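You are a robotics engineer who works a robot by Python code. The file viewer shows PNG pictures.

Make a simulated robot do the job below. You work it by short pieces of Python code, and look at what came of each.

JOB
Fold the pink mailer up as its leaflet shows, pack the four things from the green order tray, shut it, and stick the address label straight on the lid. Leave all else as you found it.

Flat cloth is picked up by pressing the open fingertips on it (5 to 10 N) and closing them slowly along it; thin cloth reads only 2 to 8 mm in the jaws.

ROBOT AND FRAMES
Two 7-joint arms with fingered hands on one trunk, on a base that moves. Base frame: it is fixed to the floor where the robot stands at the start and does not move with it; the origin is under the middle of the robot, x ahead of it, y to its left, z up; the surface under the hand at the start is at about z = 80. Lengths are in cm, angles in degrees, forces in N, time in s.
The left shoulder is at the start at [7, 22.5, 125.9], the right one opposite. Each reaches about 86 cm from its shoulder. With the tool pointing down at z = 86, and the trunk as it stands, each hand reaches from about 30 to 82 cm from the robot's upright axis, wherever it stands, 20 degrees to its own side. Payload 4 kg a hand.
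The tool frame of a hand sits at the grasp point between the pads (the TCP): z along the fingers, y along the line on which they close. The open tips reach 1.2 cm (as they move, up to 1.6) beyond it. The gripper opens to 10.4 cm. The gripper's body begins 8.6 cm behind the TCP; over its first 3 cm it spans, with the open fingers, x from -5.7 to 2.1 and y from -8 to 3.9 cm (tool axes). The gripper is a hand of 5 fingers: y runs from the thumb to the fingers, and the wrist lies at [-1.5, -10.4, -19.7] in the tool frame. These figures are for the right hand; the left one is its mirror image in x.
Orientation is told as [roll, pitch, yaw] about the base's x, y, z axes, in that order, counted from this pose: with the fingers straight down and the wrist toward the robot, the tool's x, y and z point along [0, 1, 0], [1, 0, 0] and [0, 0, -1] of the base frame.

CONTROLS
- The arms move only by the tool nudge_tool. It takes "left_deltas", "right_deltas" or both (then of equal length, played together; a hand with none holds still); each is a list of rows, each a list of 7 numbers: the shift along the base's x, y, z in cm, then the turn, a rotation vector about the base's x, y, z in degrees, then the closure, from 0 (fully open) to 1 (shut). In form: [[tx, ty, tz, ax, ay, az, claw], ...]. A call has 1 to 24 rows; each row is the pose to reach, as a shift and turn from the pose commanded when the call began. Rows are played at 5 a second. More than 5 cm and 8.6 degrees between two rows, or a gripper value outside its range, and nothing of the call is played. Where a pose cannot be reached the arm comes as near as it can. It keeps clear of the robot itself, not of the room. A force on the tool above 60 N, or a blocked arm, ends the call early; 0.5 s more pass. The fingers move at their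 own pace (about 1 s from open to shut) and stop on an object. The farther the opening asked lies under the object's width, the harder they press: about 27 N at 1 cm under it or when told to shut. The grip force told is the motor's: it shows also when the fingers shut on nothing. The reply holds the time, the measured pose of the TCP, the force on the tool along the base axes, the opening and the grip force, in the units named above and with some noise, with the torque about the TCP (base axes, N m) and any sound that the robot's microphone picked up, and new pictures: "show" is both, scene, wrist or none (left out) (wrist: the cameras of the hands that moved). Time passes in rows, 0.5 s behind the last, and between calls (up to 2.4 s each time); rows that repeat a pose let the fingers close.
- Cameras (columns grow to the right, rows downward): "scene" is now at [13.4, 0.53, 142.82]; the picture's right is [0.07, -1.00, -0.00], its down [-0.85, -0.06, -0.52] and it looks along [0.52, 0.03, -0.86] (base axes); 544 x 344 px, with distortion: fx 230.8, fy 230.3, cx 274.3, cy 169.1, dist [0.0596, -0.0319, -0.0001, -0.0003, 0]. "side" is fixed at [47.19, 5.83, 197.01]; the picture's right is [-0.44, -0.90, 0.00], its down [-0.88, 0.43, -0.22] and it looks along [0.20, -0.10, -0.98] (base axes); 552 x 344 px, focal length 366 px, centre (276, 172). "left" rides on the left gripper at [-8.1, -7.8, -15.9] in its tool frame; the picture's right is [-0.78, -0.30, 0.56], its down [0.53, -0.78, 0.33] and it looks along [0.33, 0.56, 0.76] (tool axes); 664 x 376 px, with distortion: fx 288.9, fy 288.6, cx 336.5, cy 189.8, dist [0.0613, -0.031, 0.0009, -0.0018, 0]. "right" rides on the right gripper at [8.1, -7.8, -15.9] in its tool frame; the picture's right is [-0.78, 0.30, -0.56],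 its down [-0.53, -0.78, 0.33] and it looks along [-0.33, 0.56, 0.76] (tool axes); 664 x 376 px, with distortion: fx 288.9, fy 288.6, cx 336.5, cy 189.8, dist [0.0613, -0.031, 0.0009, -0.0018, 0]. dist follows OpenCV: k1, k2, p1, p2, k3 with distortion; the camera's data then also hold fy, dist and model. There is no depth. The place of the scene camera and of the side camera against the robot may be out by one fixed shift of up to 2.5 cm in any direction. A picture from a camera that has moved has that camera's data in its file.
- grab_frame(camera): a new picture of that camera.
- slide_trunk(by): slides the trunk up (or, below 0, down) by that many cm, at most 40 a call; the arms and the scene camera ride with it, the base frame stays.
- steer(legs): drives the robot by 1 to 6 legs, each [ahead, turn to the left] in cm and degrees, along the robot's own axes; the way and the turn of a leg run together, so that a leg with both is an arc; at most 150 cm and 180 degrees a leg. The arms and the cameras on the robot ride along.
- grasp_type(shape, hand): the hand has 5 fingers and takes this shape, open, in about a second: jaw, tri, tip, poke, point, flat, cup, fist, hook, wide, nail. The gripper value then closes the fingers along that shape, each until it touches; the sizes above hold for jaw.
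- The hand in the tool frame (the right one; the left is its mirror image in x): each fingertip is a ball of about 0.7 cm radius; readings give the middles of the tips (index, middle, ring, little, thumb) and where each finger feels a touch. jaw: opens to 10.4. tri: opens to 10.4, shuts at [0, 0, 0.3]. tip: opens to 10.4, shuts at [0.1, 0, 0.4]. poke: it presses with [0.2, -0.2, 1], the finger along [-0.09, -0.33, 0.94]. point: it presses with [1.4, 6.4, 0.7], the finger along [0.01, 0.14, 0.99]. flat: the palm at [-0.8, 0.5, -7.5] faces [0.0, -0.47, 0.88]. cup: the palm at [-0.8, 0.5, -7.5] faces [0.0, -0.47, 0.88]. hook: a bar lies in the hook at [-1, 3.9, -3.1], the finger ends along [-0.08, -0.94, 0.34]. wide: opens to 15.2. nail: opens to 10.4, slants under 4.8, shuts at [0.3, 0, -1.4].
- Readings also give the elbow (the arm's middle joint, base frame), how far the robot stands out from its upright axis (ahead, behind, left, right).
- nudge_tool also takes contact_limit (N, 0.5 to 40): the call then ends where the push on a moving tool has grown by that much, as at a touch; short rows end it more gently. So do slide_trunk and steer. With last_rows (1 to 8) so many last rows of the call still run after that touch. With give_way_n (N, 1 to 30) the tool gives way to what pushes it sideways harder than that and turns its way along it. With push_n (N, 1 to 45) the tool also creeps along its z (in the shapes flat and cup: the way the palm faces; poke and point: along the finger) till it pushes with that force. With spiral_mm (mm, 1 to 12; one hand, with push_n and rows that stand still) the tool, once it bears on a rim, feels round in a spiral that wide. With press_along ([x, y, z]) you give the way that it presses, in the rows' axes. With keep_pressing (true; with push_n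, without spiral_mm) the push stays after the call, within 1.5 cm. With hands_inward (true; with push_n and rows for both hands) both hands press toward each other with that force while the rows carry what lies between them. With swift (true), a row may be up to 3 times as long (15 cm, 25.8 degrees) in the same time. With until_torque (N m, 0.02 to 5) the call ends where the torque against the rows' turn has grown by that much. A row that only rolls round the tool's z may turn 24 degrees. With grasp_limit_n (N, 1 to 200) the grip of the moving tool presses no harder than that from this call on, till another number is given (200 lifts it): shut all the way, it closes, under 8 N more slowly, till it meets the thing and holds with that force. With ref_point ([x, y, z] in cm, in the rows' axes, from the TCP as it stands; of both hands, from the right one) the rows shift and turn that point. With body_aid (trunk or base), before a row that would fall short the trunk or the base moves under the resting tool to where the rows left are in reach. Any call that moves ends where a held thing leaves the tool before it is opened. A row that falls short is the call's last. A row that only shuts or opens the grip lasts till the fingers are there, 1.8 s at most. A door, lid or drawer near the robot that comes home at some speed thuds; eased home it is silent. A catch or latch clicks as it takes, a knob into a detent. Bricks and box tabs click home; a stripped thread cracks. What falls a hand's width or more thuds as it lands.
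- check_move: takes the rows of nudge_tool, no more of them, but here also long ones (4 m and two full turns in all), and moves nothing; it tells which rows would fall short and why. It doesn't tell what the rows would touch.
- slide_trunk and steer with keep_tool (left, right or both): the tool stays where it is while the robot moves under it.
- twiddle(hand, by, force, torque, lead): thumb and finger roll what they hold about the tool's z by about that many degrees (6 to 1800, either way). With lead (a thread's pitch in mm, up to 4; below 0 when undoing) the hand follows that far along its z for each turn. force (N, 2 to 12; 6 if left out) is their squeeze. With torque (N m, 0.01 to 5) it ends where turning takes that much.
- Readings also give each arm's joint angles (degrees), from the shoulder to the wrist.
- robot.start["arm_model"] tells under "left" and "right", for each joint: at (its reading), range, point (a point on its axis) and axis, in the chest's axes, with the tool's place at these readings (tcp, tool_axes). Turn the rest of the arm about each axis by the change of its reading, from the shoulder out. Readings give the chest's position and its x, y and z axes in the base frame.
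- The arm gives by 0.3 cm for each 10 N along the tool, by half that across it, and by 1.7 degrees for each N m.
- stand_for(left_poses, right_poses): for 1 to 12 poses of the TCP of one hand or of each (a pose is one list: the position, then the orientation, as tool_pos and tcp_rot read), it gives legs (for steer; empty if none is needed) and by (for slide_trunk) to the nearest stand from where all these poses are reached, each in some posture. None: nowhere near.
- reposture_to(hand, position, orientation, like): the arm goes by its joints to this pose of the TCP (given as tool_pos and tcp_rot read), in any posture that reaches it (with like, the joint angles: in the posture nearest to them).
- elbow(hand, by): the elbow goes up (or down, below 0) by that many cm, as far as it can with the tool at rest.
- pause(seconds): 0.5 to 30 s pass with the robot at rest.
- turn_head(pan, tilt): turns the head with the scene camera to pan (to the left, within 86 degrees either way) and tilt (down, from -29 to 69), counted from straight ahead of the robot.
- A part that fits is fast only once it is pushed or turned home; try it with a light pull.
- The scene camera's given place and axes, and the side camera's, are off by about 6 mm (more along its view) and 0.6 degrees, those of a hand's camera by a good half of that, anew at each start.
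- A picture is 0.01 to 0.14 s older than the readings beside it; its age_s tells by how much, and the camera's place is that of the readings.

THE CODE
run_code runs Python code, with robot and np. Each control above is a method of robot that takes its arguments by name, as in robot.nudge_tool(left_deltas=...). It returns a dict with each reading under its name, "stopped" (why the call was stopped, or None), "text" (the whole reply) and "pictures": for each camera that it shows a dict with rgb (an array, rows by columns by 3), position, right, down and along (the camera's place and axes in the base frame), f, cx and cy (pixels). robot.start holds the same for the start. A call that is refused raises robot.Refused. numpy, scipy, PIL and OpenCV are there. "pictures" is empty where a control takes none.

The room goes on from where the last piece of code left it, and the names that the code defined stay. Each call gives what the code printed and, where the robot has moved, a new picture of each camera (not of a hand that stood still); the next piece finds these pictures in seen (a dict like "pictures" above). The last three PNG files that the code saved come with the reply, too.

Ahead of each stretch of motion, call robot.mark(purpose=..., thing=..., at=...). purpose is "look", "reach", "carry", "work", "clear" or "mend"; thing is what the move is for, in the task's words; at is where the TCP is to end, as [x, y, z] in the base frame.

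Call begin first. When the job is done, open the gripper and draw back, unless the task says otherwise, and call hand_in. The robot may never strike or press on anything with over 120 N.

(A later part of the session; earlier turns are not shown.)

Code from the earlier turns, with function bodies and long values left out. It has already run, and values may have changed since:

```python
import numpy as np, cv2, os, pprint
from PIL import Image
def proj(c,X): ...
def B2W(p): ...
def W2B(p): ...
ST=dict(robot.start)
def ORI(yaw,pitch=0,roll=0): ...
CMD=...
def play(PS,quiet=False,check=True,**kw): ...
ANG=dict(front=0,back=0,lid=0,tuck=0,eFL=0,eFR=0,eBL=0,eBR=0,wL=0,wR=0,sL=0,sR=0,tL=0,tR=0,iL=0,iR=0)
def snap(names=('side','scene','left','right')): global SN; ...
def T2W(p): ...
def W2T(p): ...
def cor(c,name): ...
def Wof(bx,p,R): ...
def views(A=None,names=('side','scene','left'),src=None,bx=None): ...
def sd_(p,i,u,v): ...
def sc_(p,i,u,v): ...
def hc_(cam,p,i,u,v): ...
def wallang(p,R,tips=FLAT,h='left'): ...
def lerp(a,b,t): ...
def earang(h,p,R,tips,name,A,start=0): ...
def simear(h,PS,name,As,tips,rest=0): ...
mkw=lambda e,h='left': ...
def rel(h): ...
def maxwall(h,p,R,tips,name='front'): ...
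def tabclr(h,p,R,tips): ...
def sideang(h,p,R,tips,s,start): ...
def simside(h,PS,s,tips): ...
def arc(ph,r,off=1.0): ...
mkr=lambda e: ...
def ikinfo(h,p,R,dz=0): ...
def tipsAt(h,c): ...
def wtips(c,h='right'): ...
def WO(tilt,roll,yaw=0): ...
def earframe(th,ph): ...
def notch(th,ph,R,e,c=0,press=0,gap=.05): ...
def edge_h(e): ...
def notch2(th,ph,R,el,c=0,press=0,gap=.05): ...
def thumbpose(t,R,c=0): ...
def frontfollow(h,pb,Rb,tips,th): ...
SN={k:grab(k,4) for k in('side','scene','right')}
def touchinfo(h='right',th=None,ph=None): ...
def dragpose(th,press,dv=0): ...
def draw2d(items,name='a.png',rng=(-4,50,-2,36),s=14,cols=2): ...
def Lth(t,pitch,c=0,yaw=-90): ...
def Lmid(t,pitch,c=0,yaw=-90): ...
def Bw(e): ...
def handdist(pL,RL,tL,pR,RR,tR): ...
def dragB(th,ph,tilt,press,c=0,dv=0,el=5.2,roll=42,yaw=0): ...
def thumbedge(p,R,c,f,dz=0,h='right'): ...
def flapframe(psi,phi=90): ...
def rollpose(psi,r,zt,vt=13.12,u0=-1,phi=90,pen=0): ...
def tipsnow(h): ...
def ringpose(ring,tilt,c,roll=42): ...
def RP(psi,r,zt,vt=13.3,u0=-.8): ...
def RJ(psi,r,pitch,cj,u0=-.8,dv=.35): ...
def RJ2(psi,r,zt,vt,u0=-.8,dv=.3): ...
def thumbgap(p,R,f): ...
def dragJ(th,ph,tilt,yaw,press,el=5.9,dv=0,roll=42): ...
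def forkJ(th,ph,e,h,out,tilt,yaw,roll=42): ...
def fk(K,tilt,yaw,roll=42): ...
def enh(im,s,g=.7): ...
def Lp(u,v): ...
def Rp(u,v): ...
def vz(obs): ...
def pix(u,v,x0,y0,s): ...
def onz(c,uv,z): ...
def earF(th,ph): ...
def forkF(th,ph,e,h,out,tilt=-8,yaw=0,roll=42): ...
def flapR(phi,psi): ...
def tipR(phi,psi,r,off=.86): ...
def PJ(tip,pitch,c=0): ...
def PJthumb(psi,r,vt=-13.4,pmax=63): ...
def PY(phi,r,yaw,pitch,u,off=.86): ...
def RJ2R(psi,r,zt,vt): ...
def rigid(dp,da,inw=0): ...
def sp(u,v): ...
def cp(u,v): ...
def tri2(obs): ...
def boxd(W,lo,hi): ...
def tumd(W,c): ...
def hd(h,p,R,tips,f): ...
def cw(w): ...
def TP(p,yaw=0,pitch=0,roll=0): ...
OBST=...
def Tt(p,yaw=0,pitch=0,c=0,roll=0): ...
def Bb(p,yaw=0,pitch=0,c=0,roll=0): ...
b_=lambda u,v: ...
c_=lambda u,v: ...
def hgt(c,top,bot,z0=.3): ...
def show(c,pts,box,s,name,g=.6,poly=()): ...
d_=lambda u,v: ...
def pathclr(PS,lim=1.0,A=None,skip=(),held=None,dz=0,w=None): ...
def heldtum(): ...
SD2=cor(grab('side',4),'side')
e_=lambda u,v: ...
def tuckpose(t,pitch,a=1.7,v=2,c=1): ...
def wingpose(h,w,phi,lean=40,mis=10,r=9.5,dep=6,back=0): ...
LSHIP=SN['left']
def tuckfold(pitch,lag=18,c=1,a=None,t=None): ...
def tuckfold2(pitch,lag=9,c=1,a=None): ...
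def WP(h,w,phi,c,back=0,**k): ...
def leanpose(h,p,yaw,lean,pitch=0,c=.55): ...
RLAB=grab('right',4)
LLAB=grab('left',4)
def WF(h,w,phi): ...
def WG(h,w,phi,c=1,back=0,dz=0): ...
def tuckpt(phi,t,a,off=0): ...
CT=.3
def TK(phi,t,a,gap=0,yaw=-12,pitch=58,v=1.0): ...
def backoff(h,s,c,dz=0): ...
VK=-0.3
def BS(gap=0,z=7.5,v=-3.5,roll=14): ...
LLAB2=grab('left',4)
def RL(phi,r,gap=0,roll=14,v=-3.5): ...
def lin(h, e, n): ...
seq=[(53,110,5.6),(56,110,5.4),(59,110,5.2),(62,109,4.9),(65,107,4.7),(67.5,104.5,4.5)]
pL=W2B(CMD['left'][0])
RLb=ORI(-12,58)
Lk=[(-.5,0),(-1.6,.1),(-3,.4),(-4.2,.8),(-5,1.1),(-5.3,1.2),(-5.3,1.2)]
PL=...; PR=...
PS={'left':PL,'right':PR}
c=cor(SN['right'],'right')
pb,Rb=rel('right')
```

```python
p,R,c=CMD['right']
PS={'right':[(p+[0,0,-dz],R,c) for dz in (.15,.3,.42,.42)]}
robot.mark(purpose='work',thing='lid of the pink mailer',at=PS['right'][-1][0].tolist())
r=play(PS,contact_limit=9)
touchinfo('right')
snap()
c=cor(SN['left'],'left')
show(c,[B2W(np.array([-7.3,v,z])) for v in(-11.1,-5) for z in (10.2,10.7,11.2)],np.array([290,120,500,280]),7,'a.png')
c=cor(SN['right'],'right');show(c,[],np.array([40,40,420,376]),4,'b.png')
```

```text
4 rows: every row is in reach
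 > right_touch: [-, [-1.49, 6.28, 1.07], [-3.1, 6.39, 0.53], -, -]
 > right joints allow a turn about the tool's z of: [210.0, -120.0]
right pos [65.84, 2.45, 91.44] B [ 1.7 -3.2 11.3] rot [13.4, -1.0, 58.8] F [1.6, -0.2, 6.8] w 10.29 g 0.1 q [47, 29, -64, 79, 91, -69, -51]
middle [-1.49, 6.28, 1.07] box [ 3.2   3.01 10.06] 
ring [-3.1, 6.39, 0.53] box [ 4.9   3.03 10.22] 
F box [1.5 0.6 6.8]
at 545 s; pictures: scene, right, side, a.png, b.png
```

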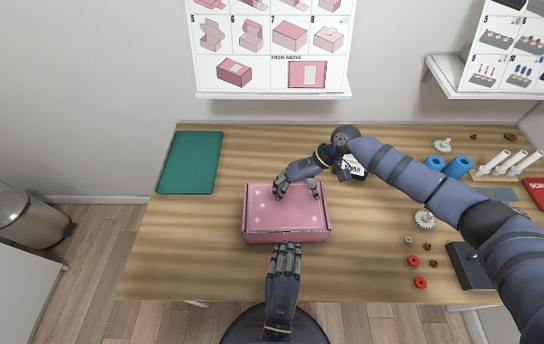

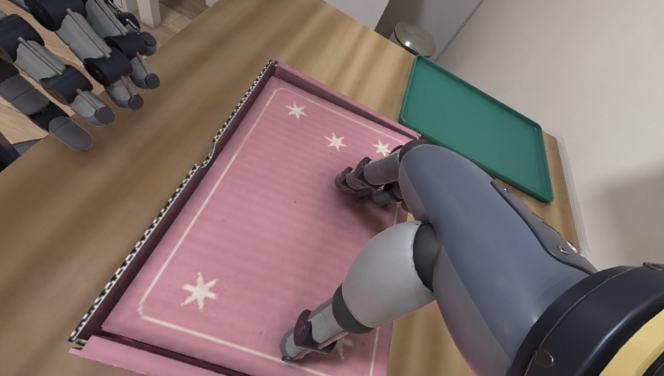

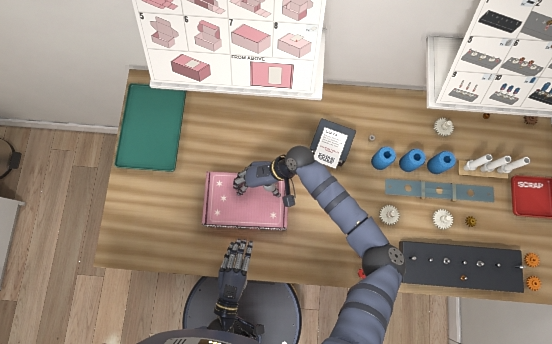

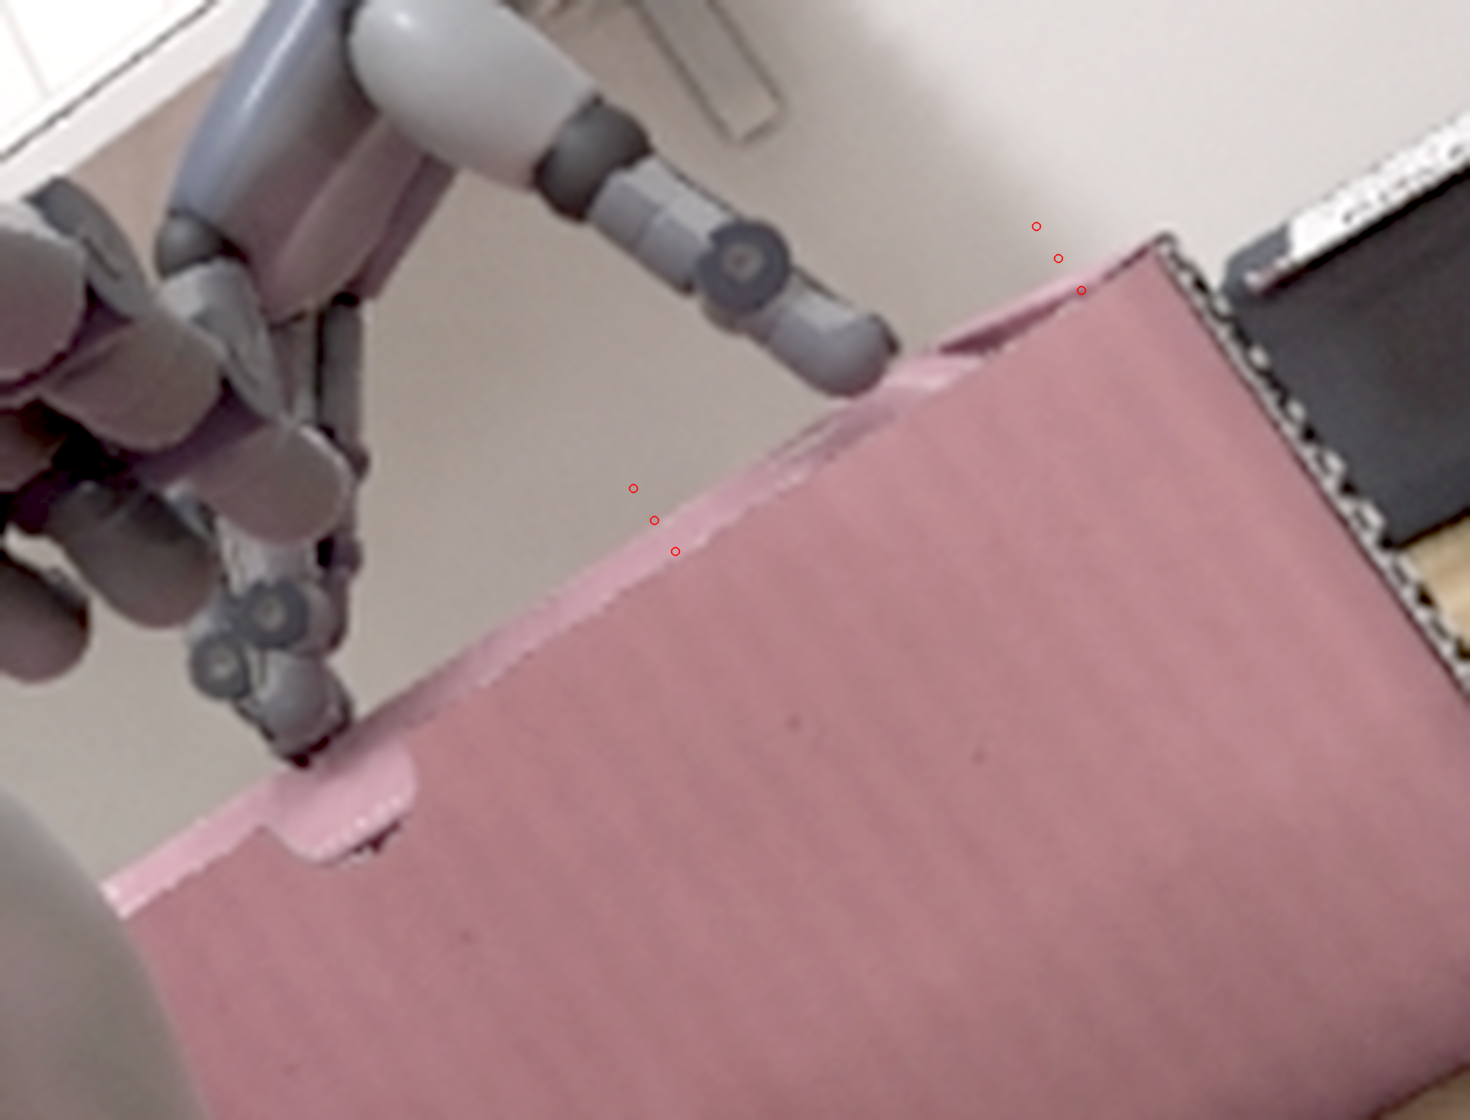

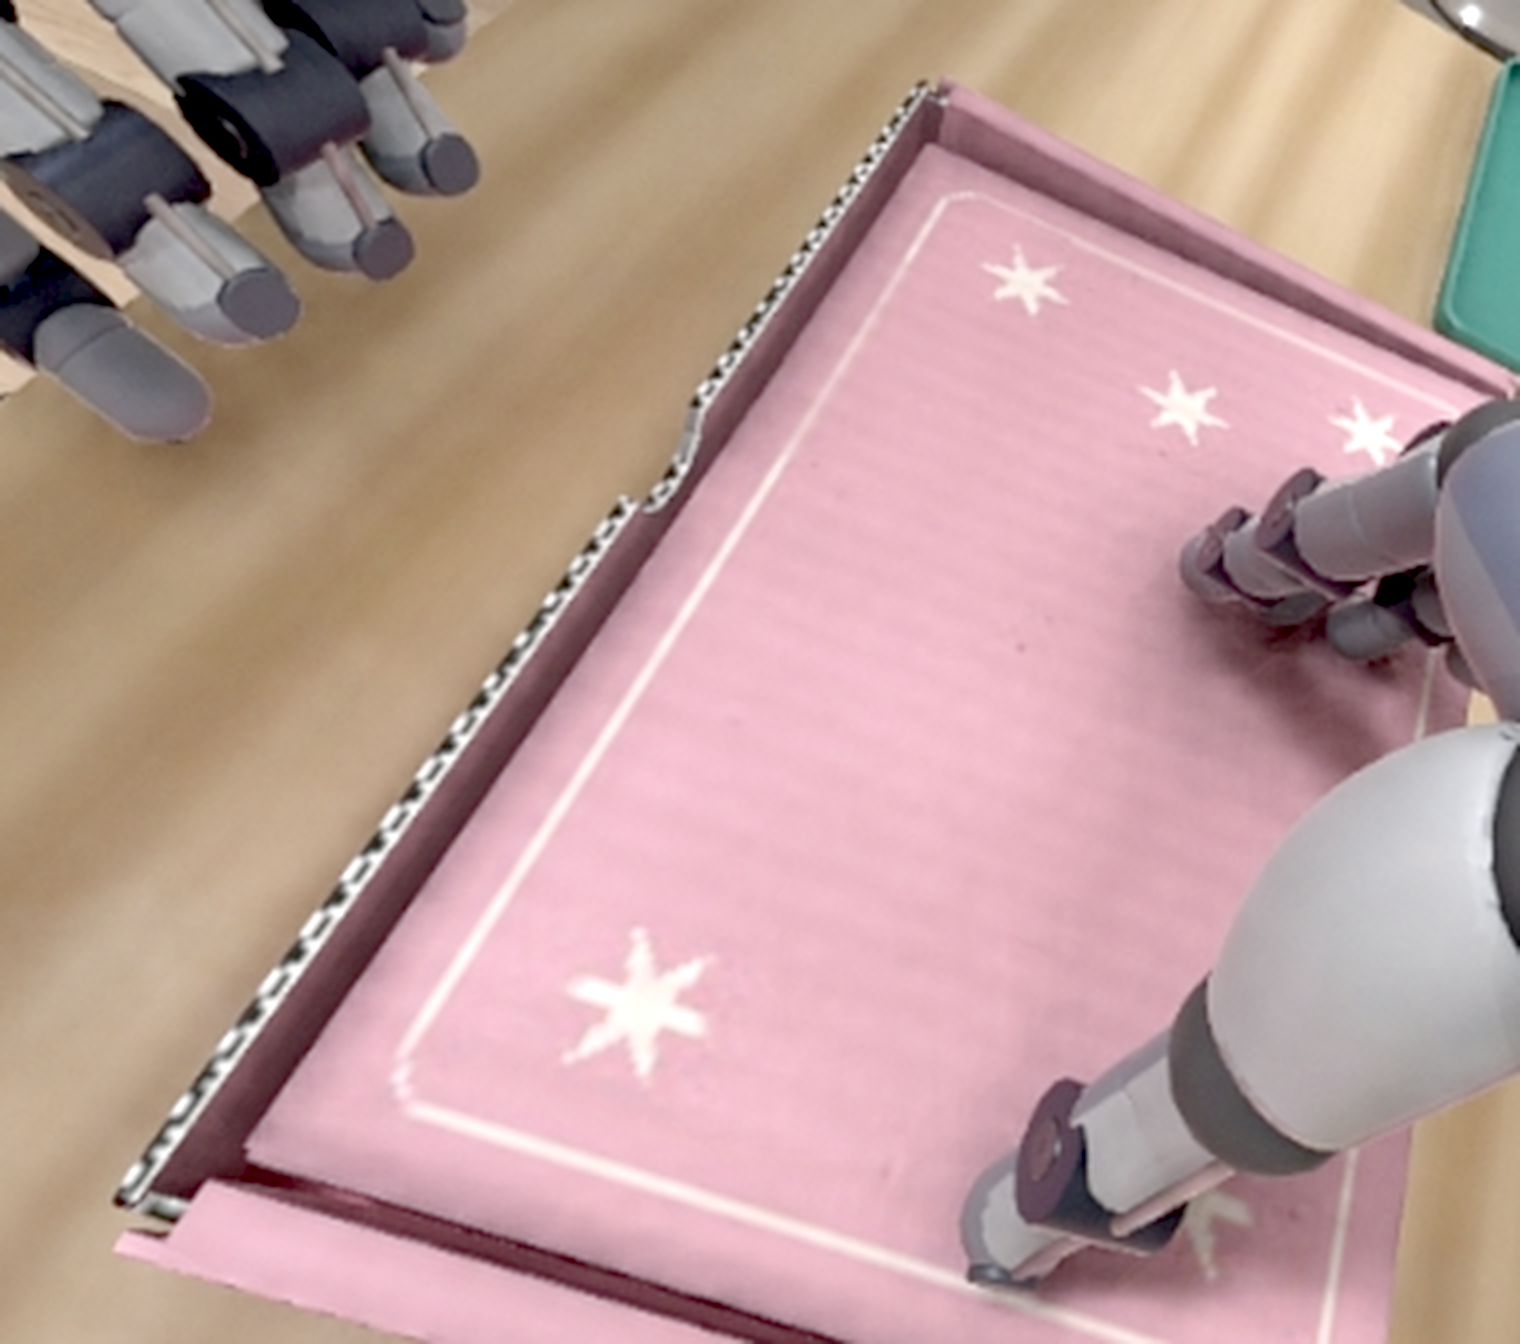

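```python
p,R,c=CMD['right']
PS={'right':[(p+[0,0,dz],R,c) for dz in (.4,1.1,2.2,3.4,4.2)]}
robot.mark(purpose='clear',thing='lid of the pink mailer',at=PS['right'][-1][0].tolist())
r=play(PS)
snap()
c=cor(SN['left'],'left')
show(c,[B2W(np.array([-7.3,v,z])) for v in(-11.1,-5) for z in (10.2,10.7,11.2)],np.array([290,120,500,280]),7,'a.png')
c=cor(SN['right'],'right');show(c,[],np.array([40,40,480,376]),3,'b.png')
```

```text
5 rows: every row is in reach
 > right joints allow a turn about the tool's z of: [200.0, -130.0]
right pos [65.72, 2.18, 95.3] B [ 1.7 -3.5 15.2] rot [13.8, 0.1, 58.9] F [0.3, 0.7, -0.4] w 10.29 g 0.1 q [50, 31, -64, 84, 92, -71, -46]
at 547 s; pictures: scene, right, side, a.png, b.png
```

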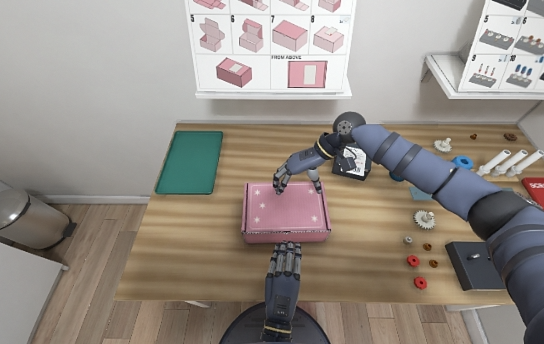

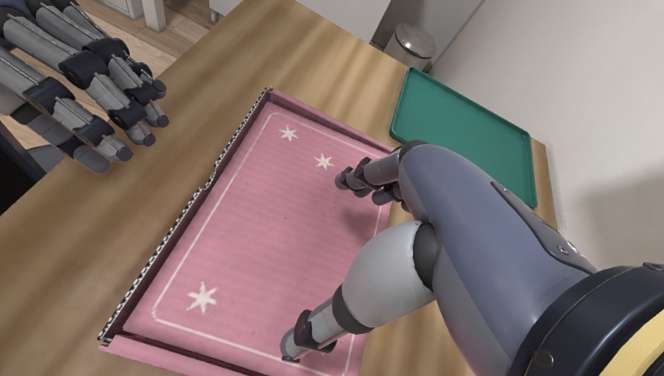

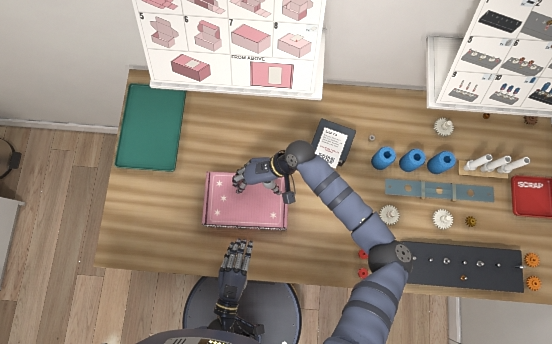

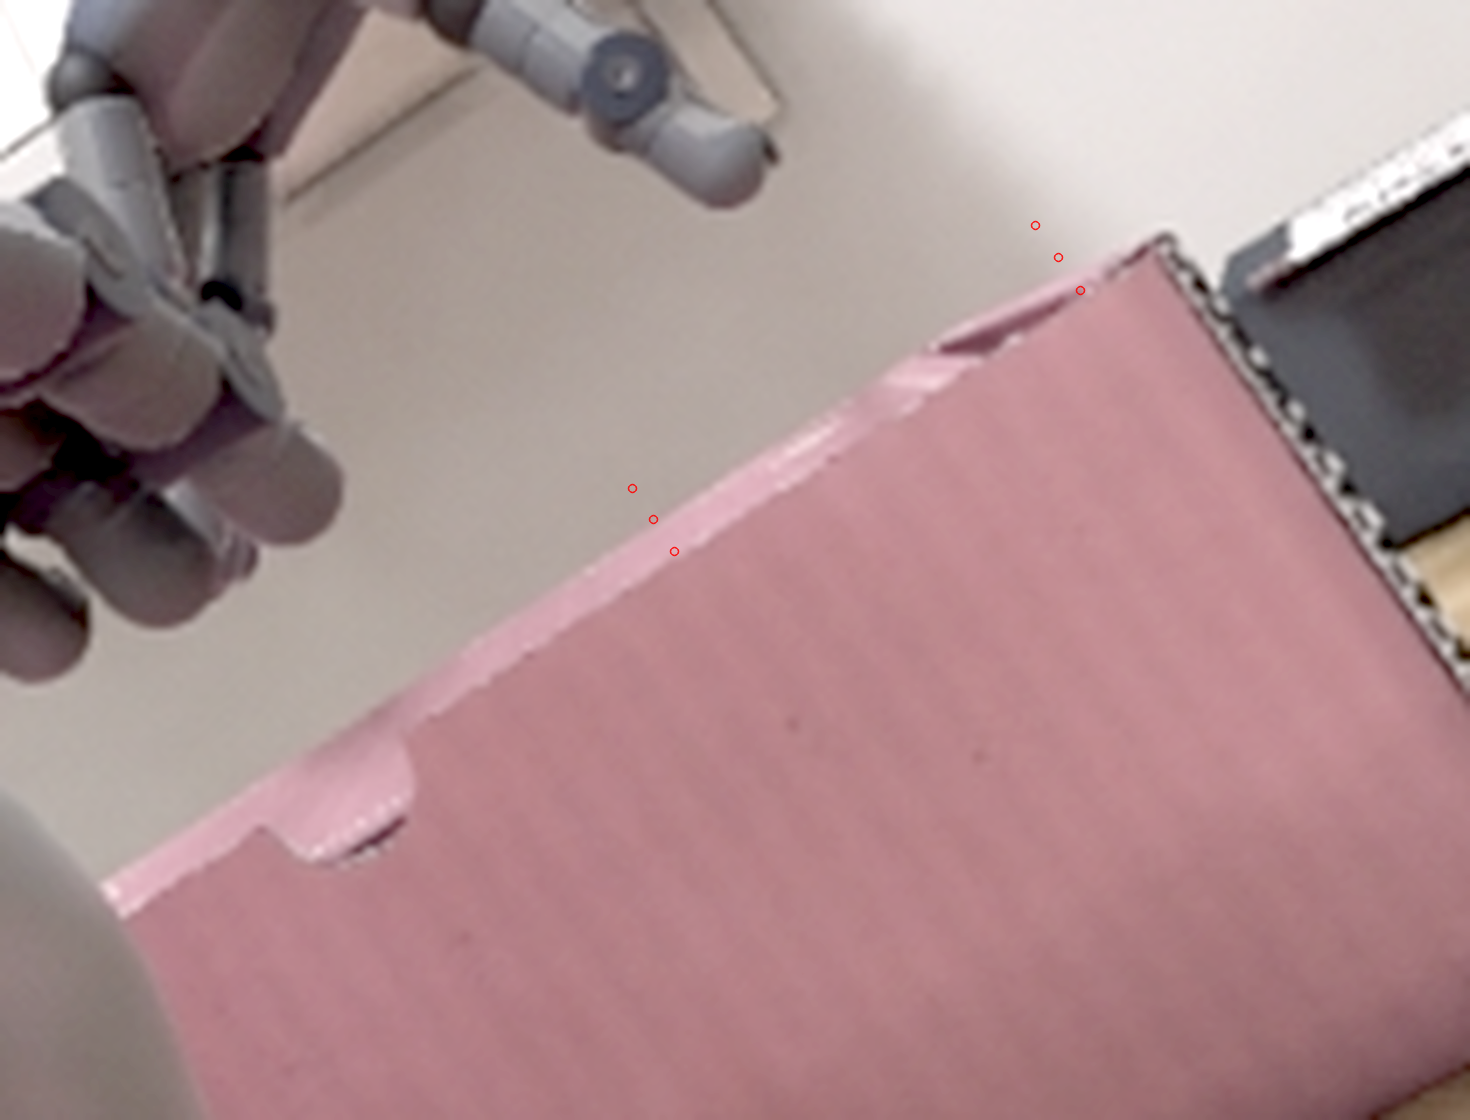

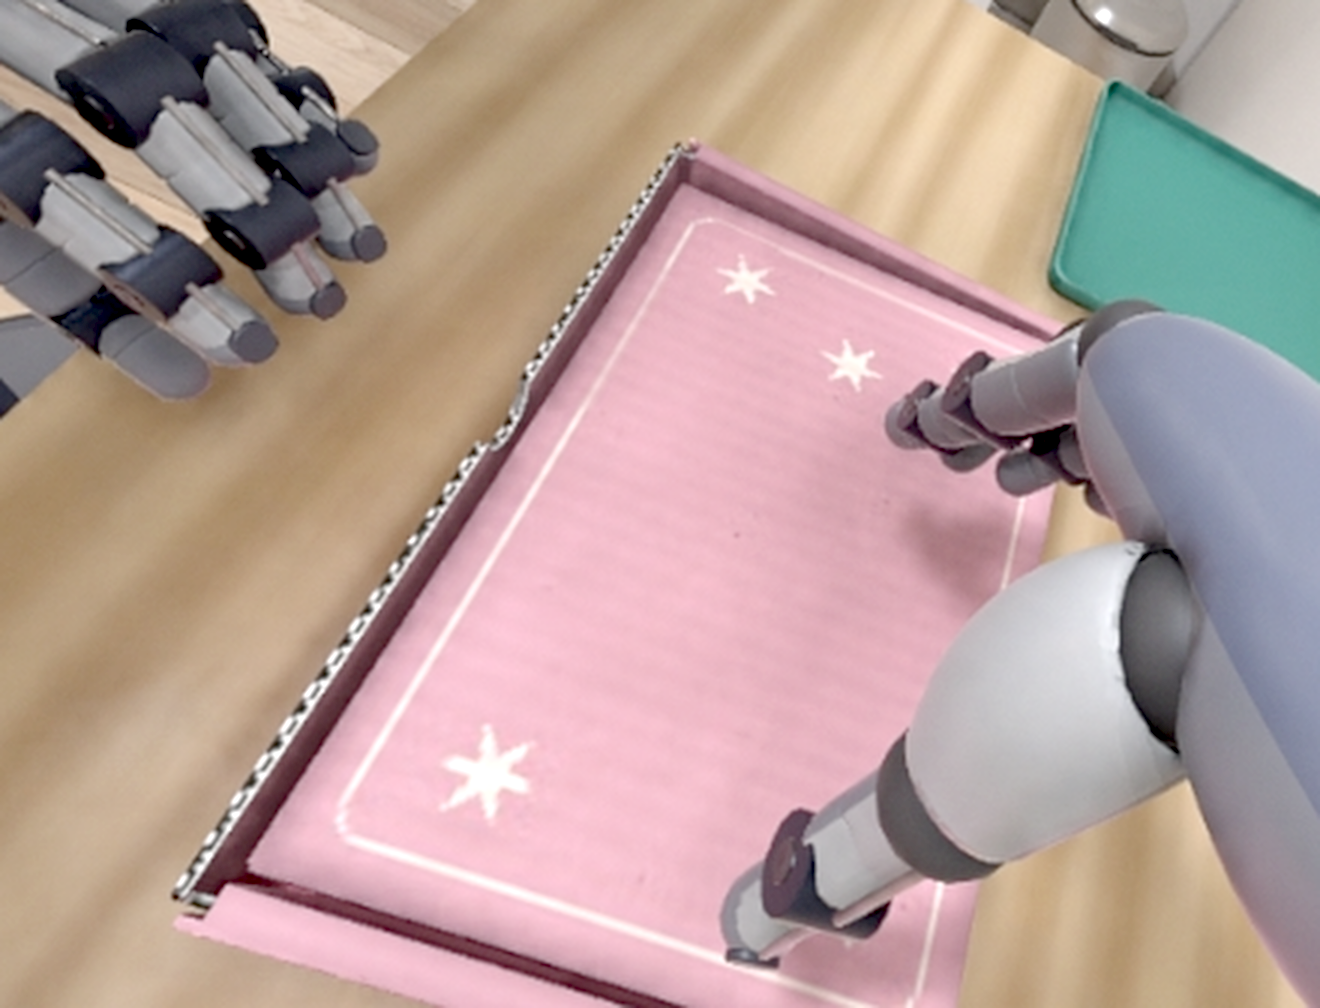

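```python
ANG['lid']=95;ANG['tuck']=83
for n in 'LSHIP RLAB LLAB LLAB2 SD SD2 SC SC2'.split():
    c=globals()[n];print(n,type(c),W2T(np.array(c['position'])).round(1),proj(c,T2W(np.array([42,-70,8.5])))[0].round(),list(c.keys()))
print(OBST.keys())
```

```text
LSHIP <class 'dict'> [ 21.4 -51.6  46.4] [618. 108.] ['position', 'right', 'down', 'along', 'f', 'cx', 'cy', 'fy', 'dist', 'model', 'age_s', 'rgb']
RLAB <class 'dict'> [ 35.2 -83.1  30.4] [ 18. 360.] ['position', 'right', 'down', 'along', 'f', 'cx', 'cy', 'fy', 'dist', 'model', 'age_s', 'rgb']
LLAB <class 'dict'> [32.9 -7.4 30. ] [349. 336.] ['position', 'right', 'down', 'along', 'f', 'cx', 'cy', 'fy', 'dist', 'model', 'age_s', 'rgb']
LLAB2 <class 'dict'> [ -1.3 -51.9  27.1] [592. 221.] ['position', 'right', 'down', 'along', 'f', 'cx', 'cy', 'fy', 'dist', 'model', 'age_s', 'rgb']
SD <class 'dict'> [  8.2 -55.9 117. ] [330. 145.] ['position', 'right', 'down', 'along', 'f', 'cx', 'cy', 'age_s', 'rgb']
SD2 <class 'dict'> [  8.2 -55.9 117. ] [330. 145.] ['position', 'right', 'down', 'along', 'f', 'cx', 'cy', 'age_s', 'rgb']
SC <class 'dict'> [ -7.1 -42.9  61.4] [363. 137.] ['position', 'right', 'down', 'along', 'f', 'cx', 'cy', 'fy', 'dist', 'model', 'age_s', 'rgb']
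SC2 <class 'dict'> [ -7.3 -42.9  61.5] [363. 137.] ['position', 'right', 'down', 'along', 'f', 'cx', 'cy', 'fy', 'dist', 'model', 'age_s', 'rgb']
dict_keys(['shelf', 'disp', 'blue', 'table', 'goods'])
at 547 s; pictures: none, as the robot has not moved
```

```python
def crop(c,cen,hw,hh,s,name,g=.8):
    x0=int(max(0,cen[0]-hw));y0=int(max(0,cen[1]-hh));im=c['rgb'][y0:y0+2*hh,x0:x0+2*hw]
    Image.fromarray(enh(im,s,g)).save(name);print(name,x0,y0,s)
LLAB3=cor(SN['left'],'left')
X=T2W(np.array([42,-70,8.5]))
crop(LSHIP,(612,108),52,52,12,'a.png')
crop(LLAB2,(592,221),60,50,12,'b.png')
crop(LLAB3,proj(LLAB3,X)[0]+[10,10],65,50,12,'c.png')
```

```text
a.png 560 56 12
b.png 532 171 12
c.png 436 95 12
at 547 s; pictures: a.png, b.png, c.png
```

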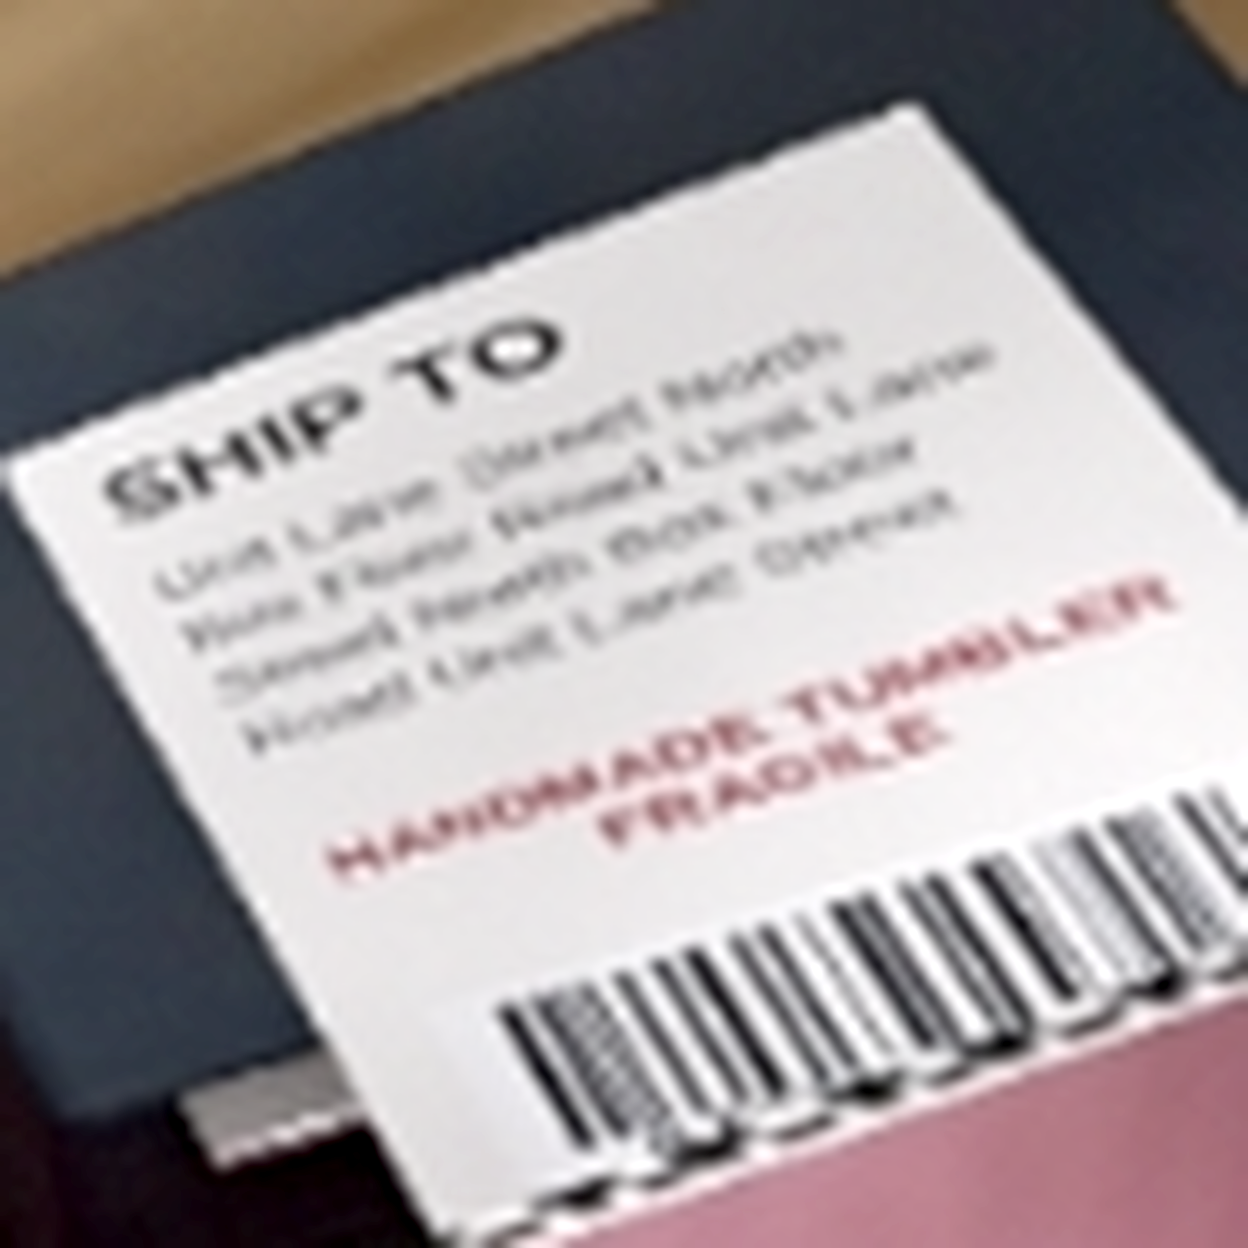

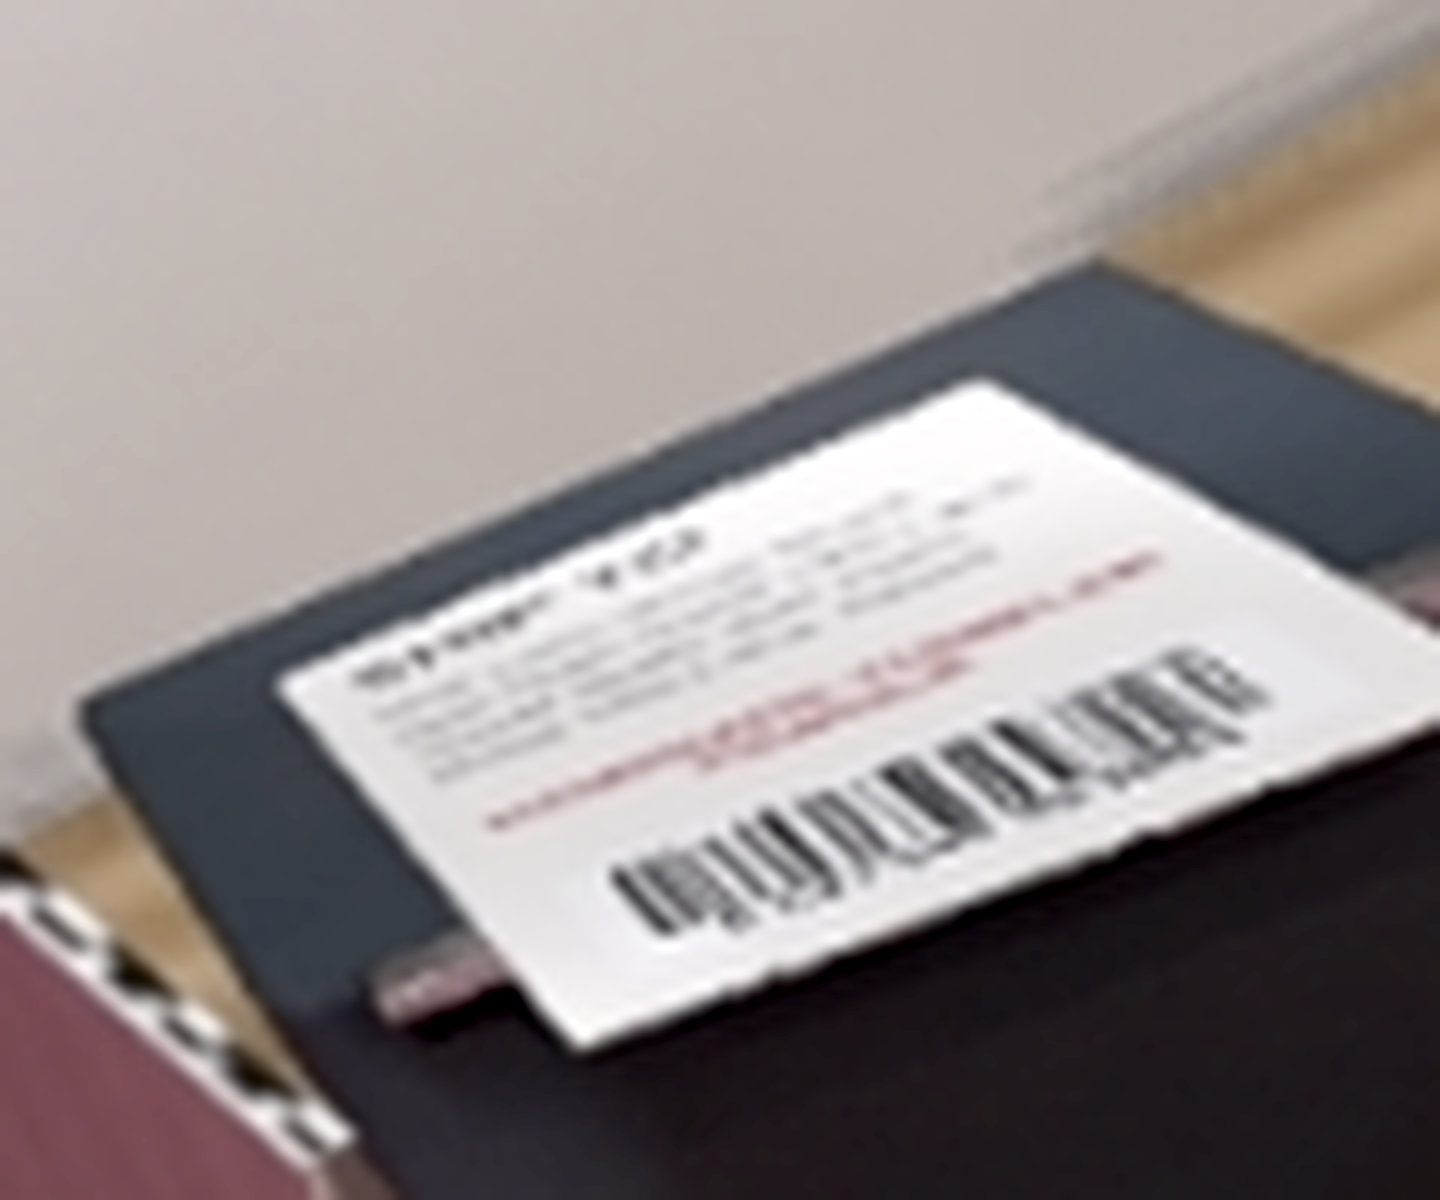

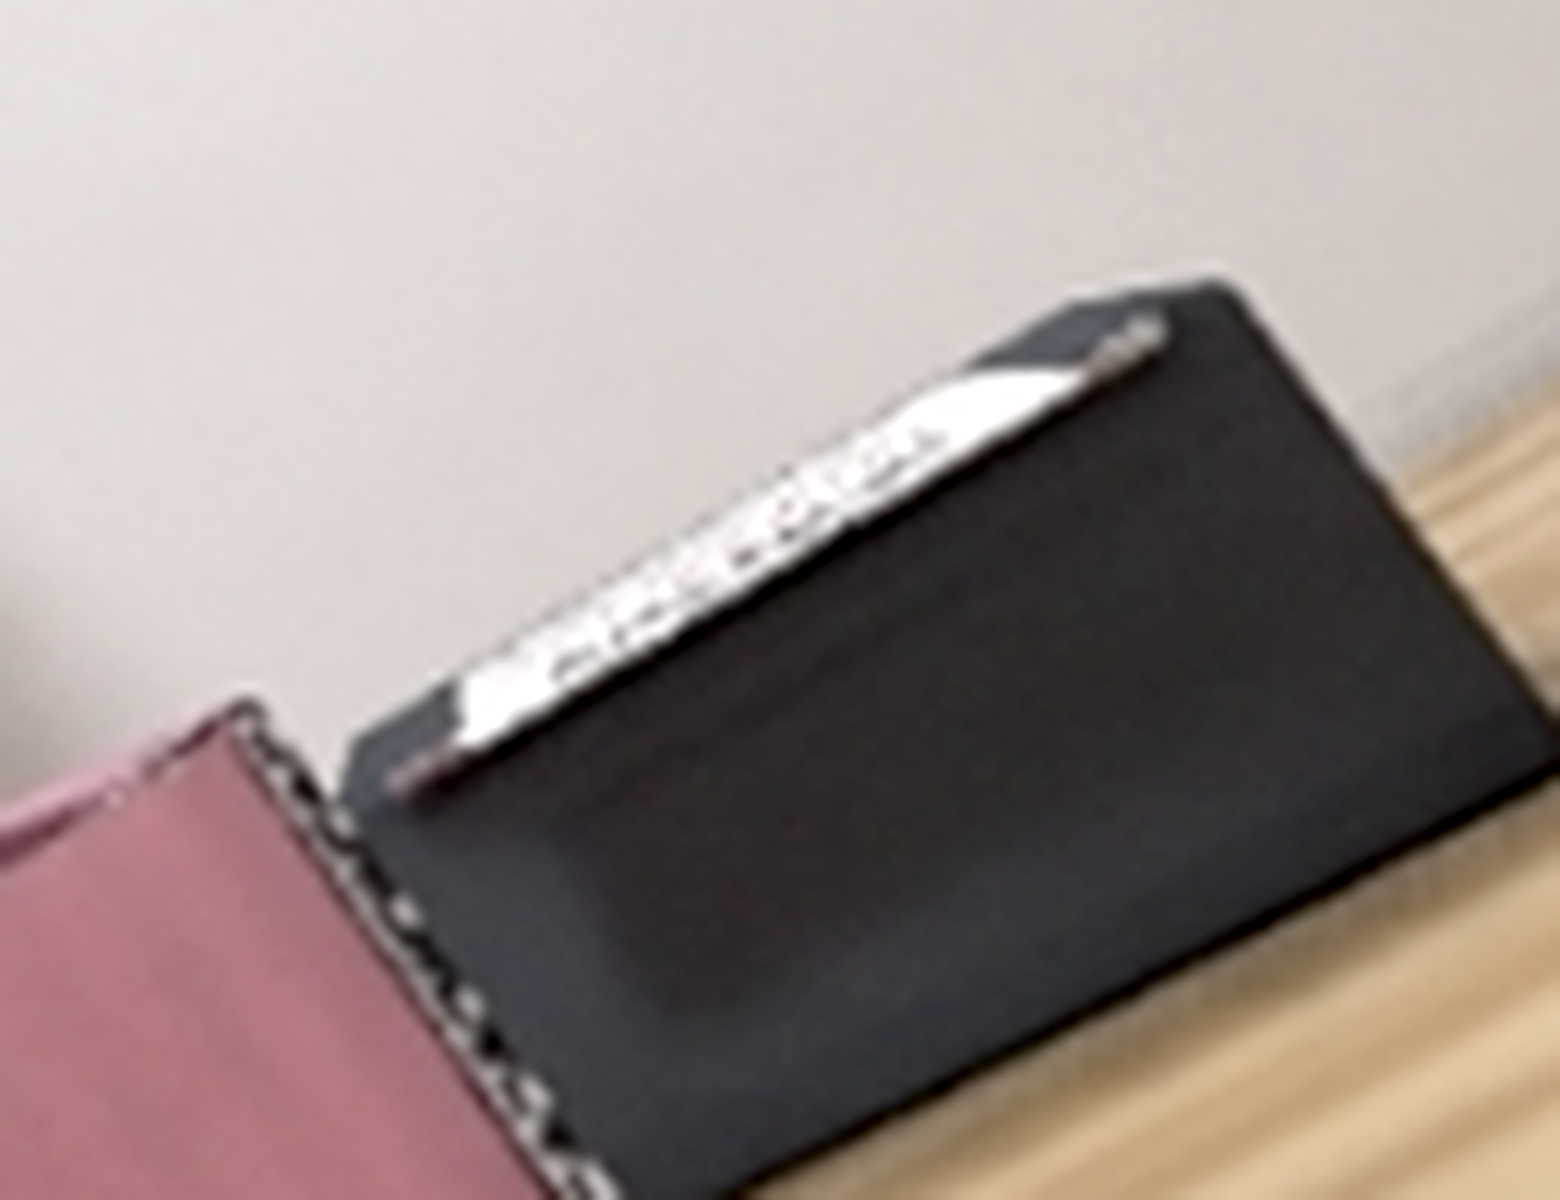

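```python
crop(LLAB,(349,330),50,46,12,'a.png')
crop(SD2,(331,145),28,28,22,'b.png')
crop(RLAB,(50,310),70,66,9,'c.png')
```

```text
a.png 299 284 12
b.png 303 117 22
c.png 0 244 9
at 547 s; pictures: a.png, b.png, c.png
```

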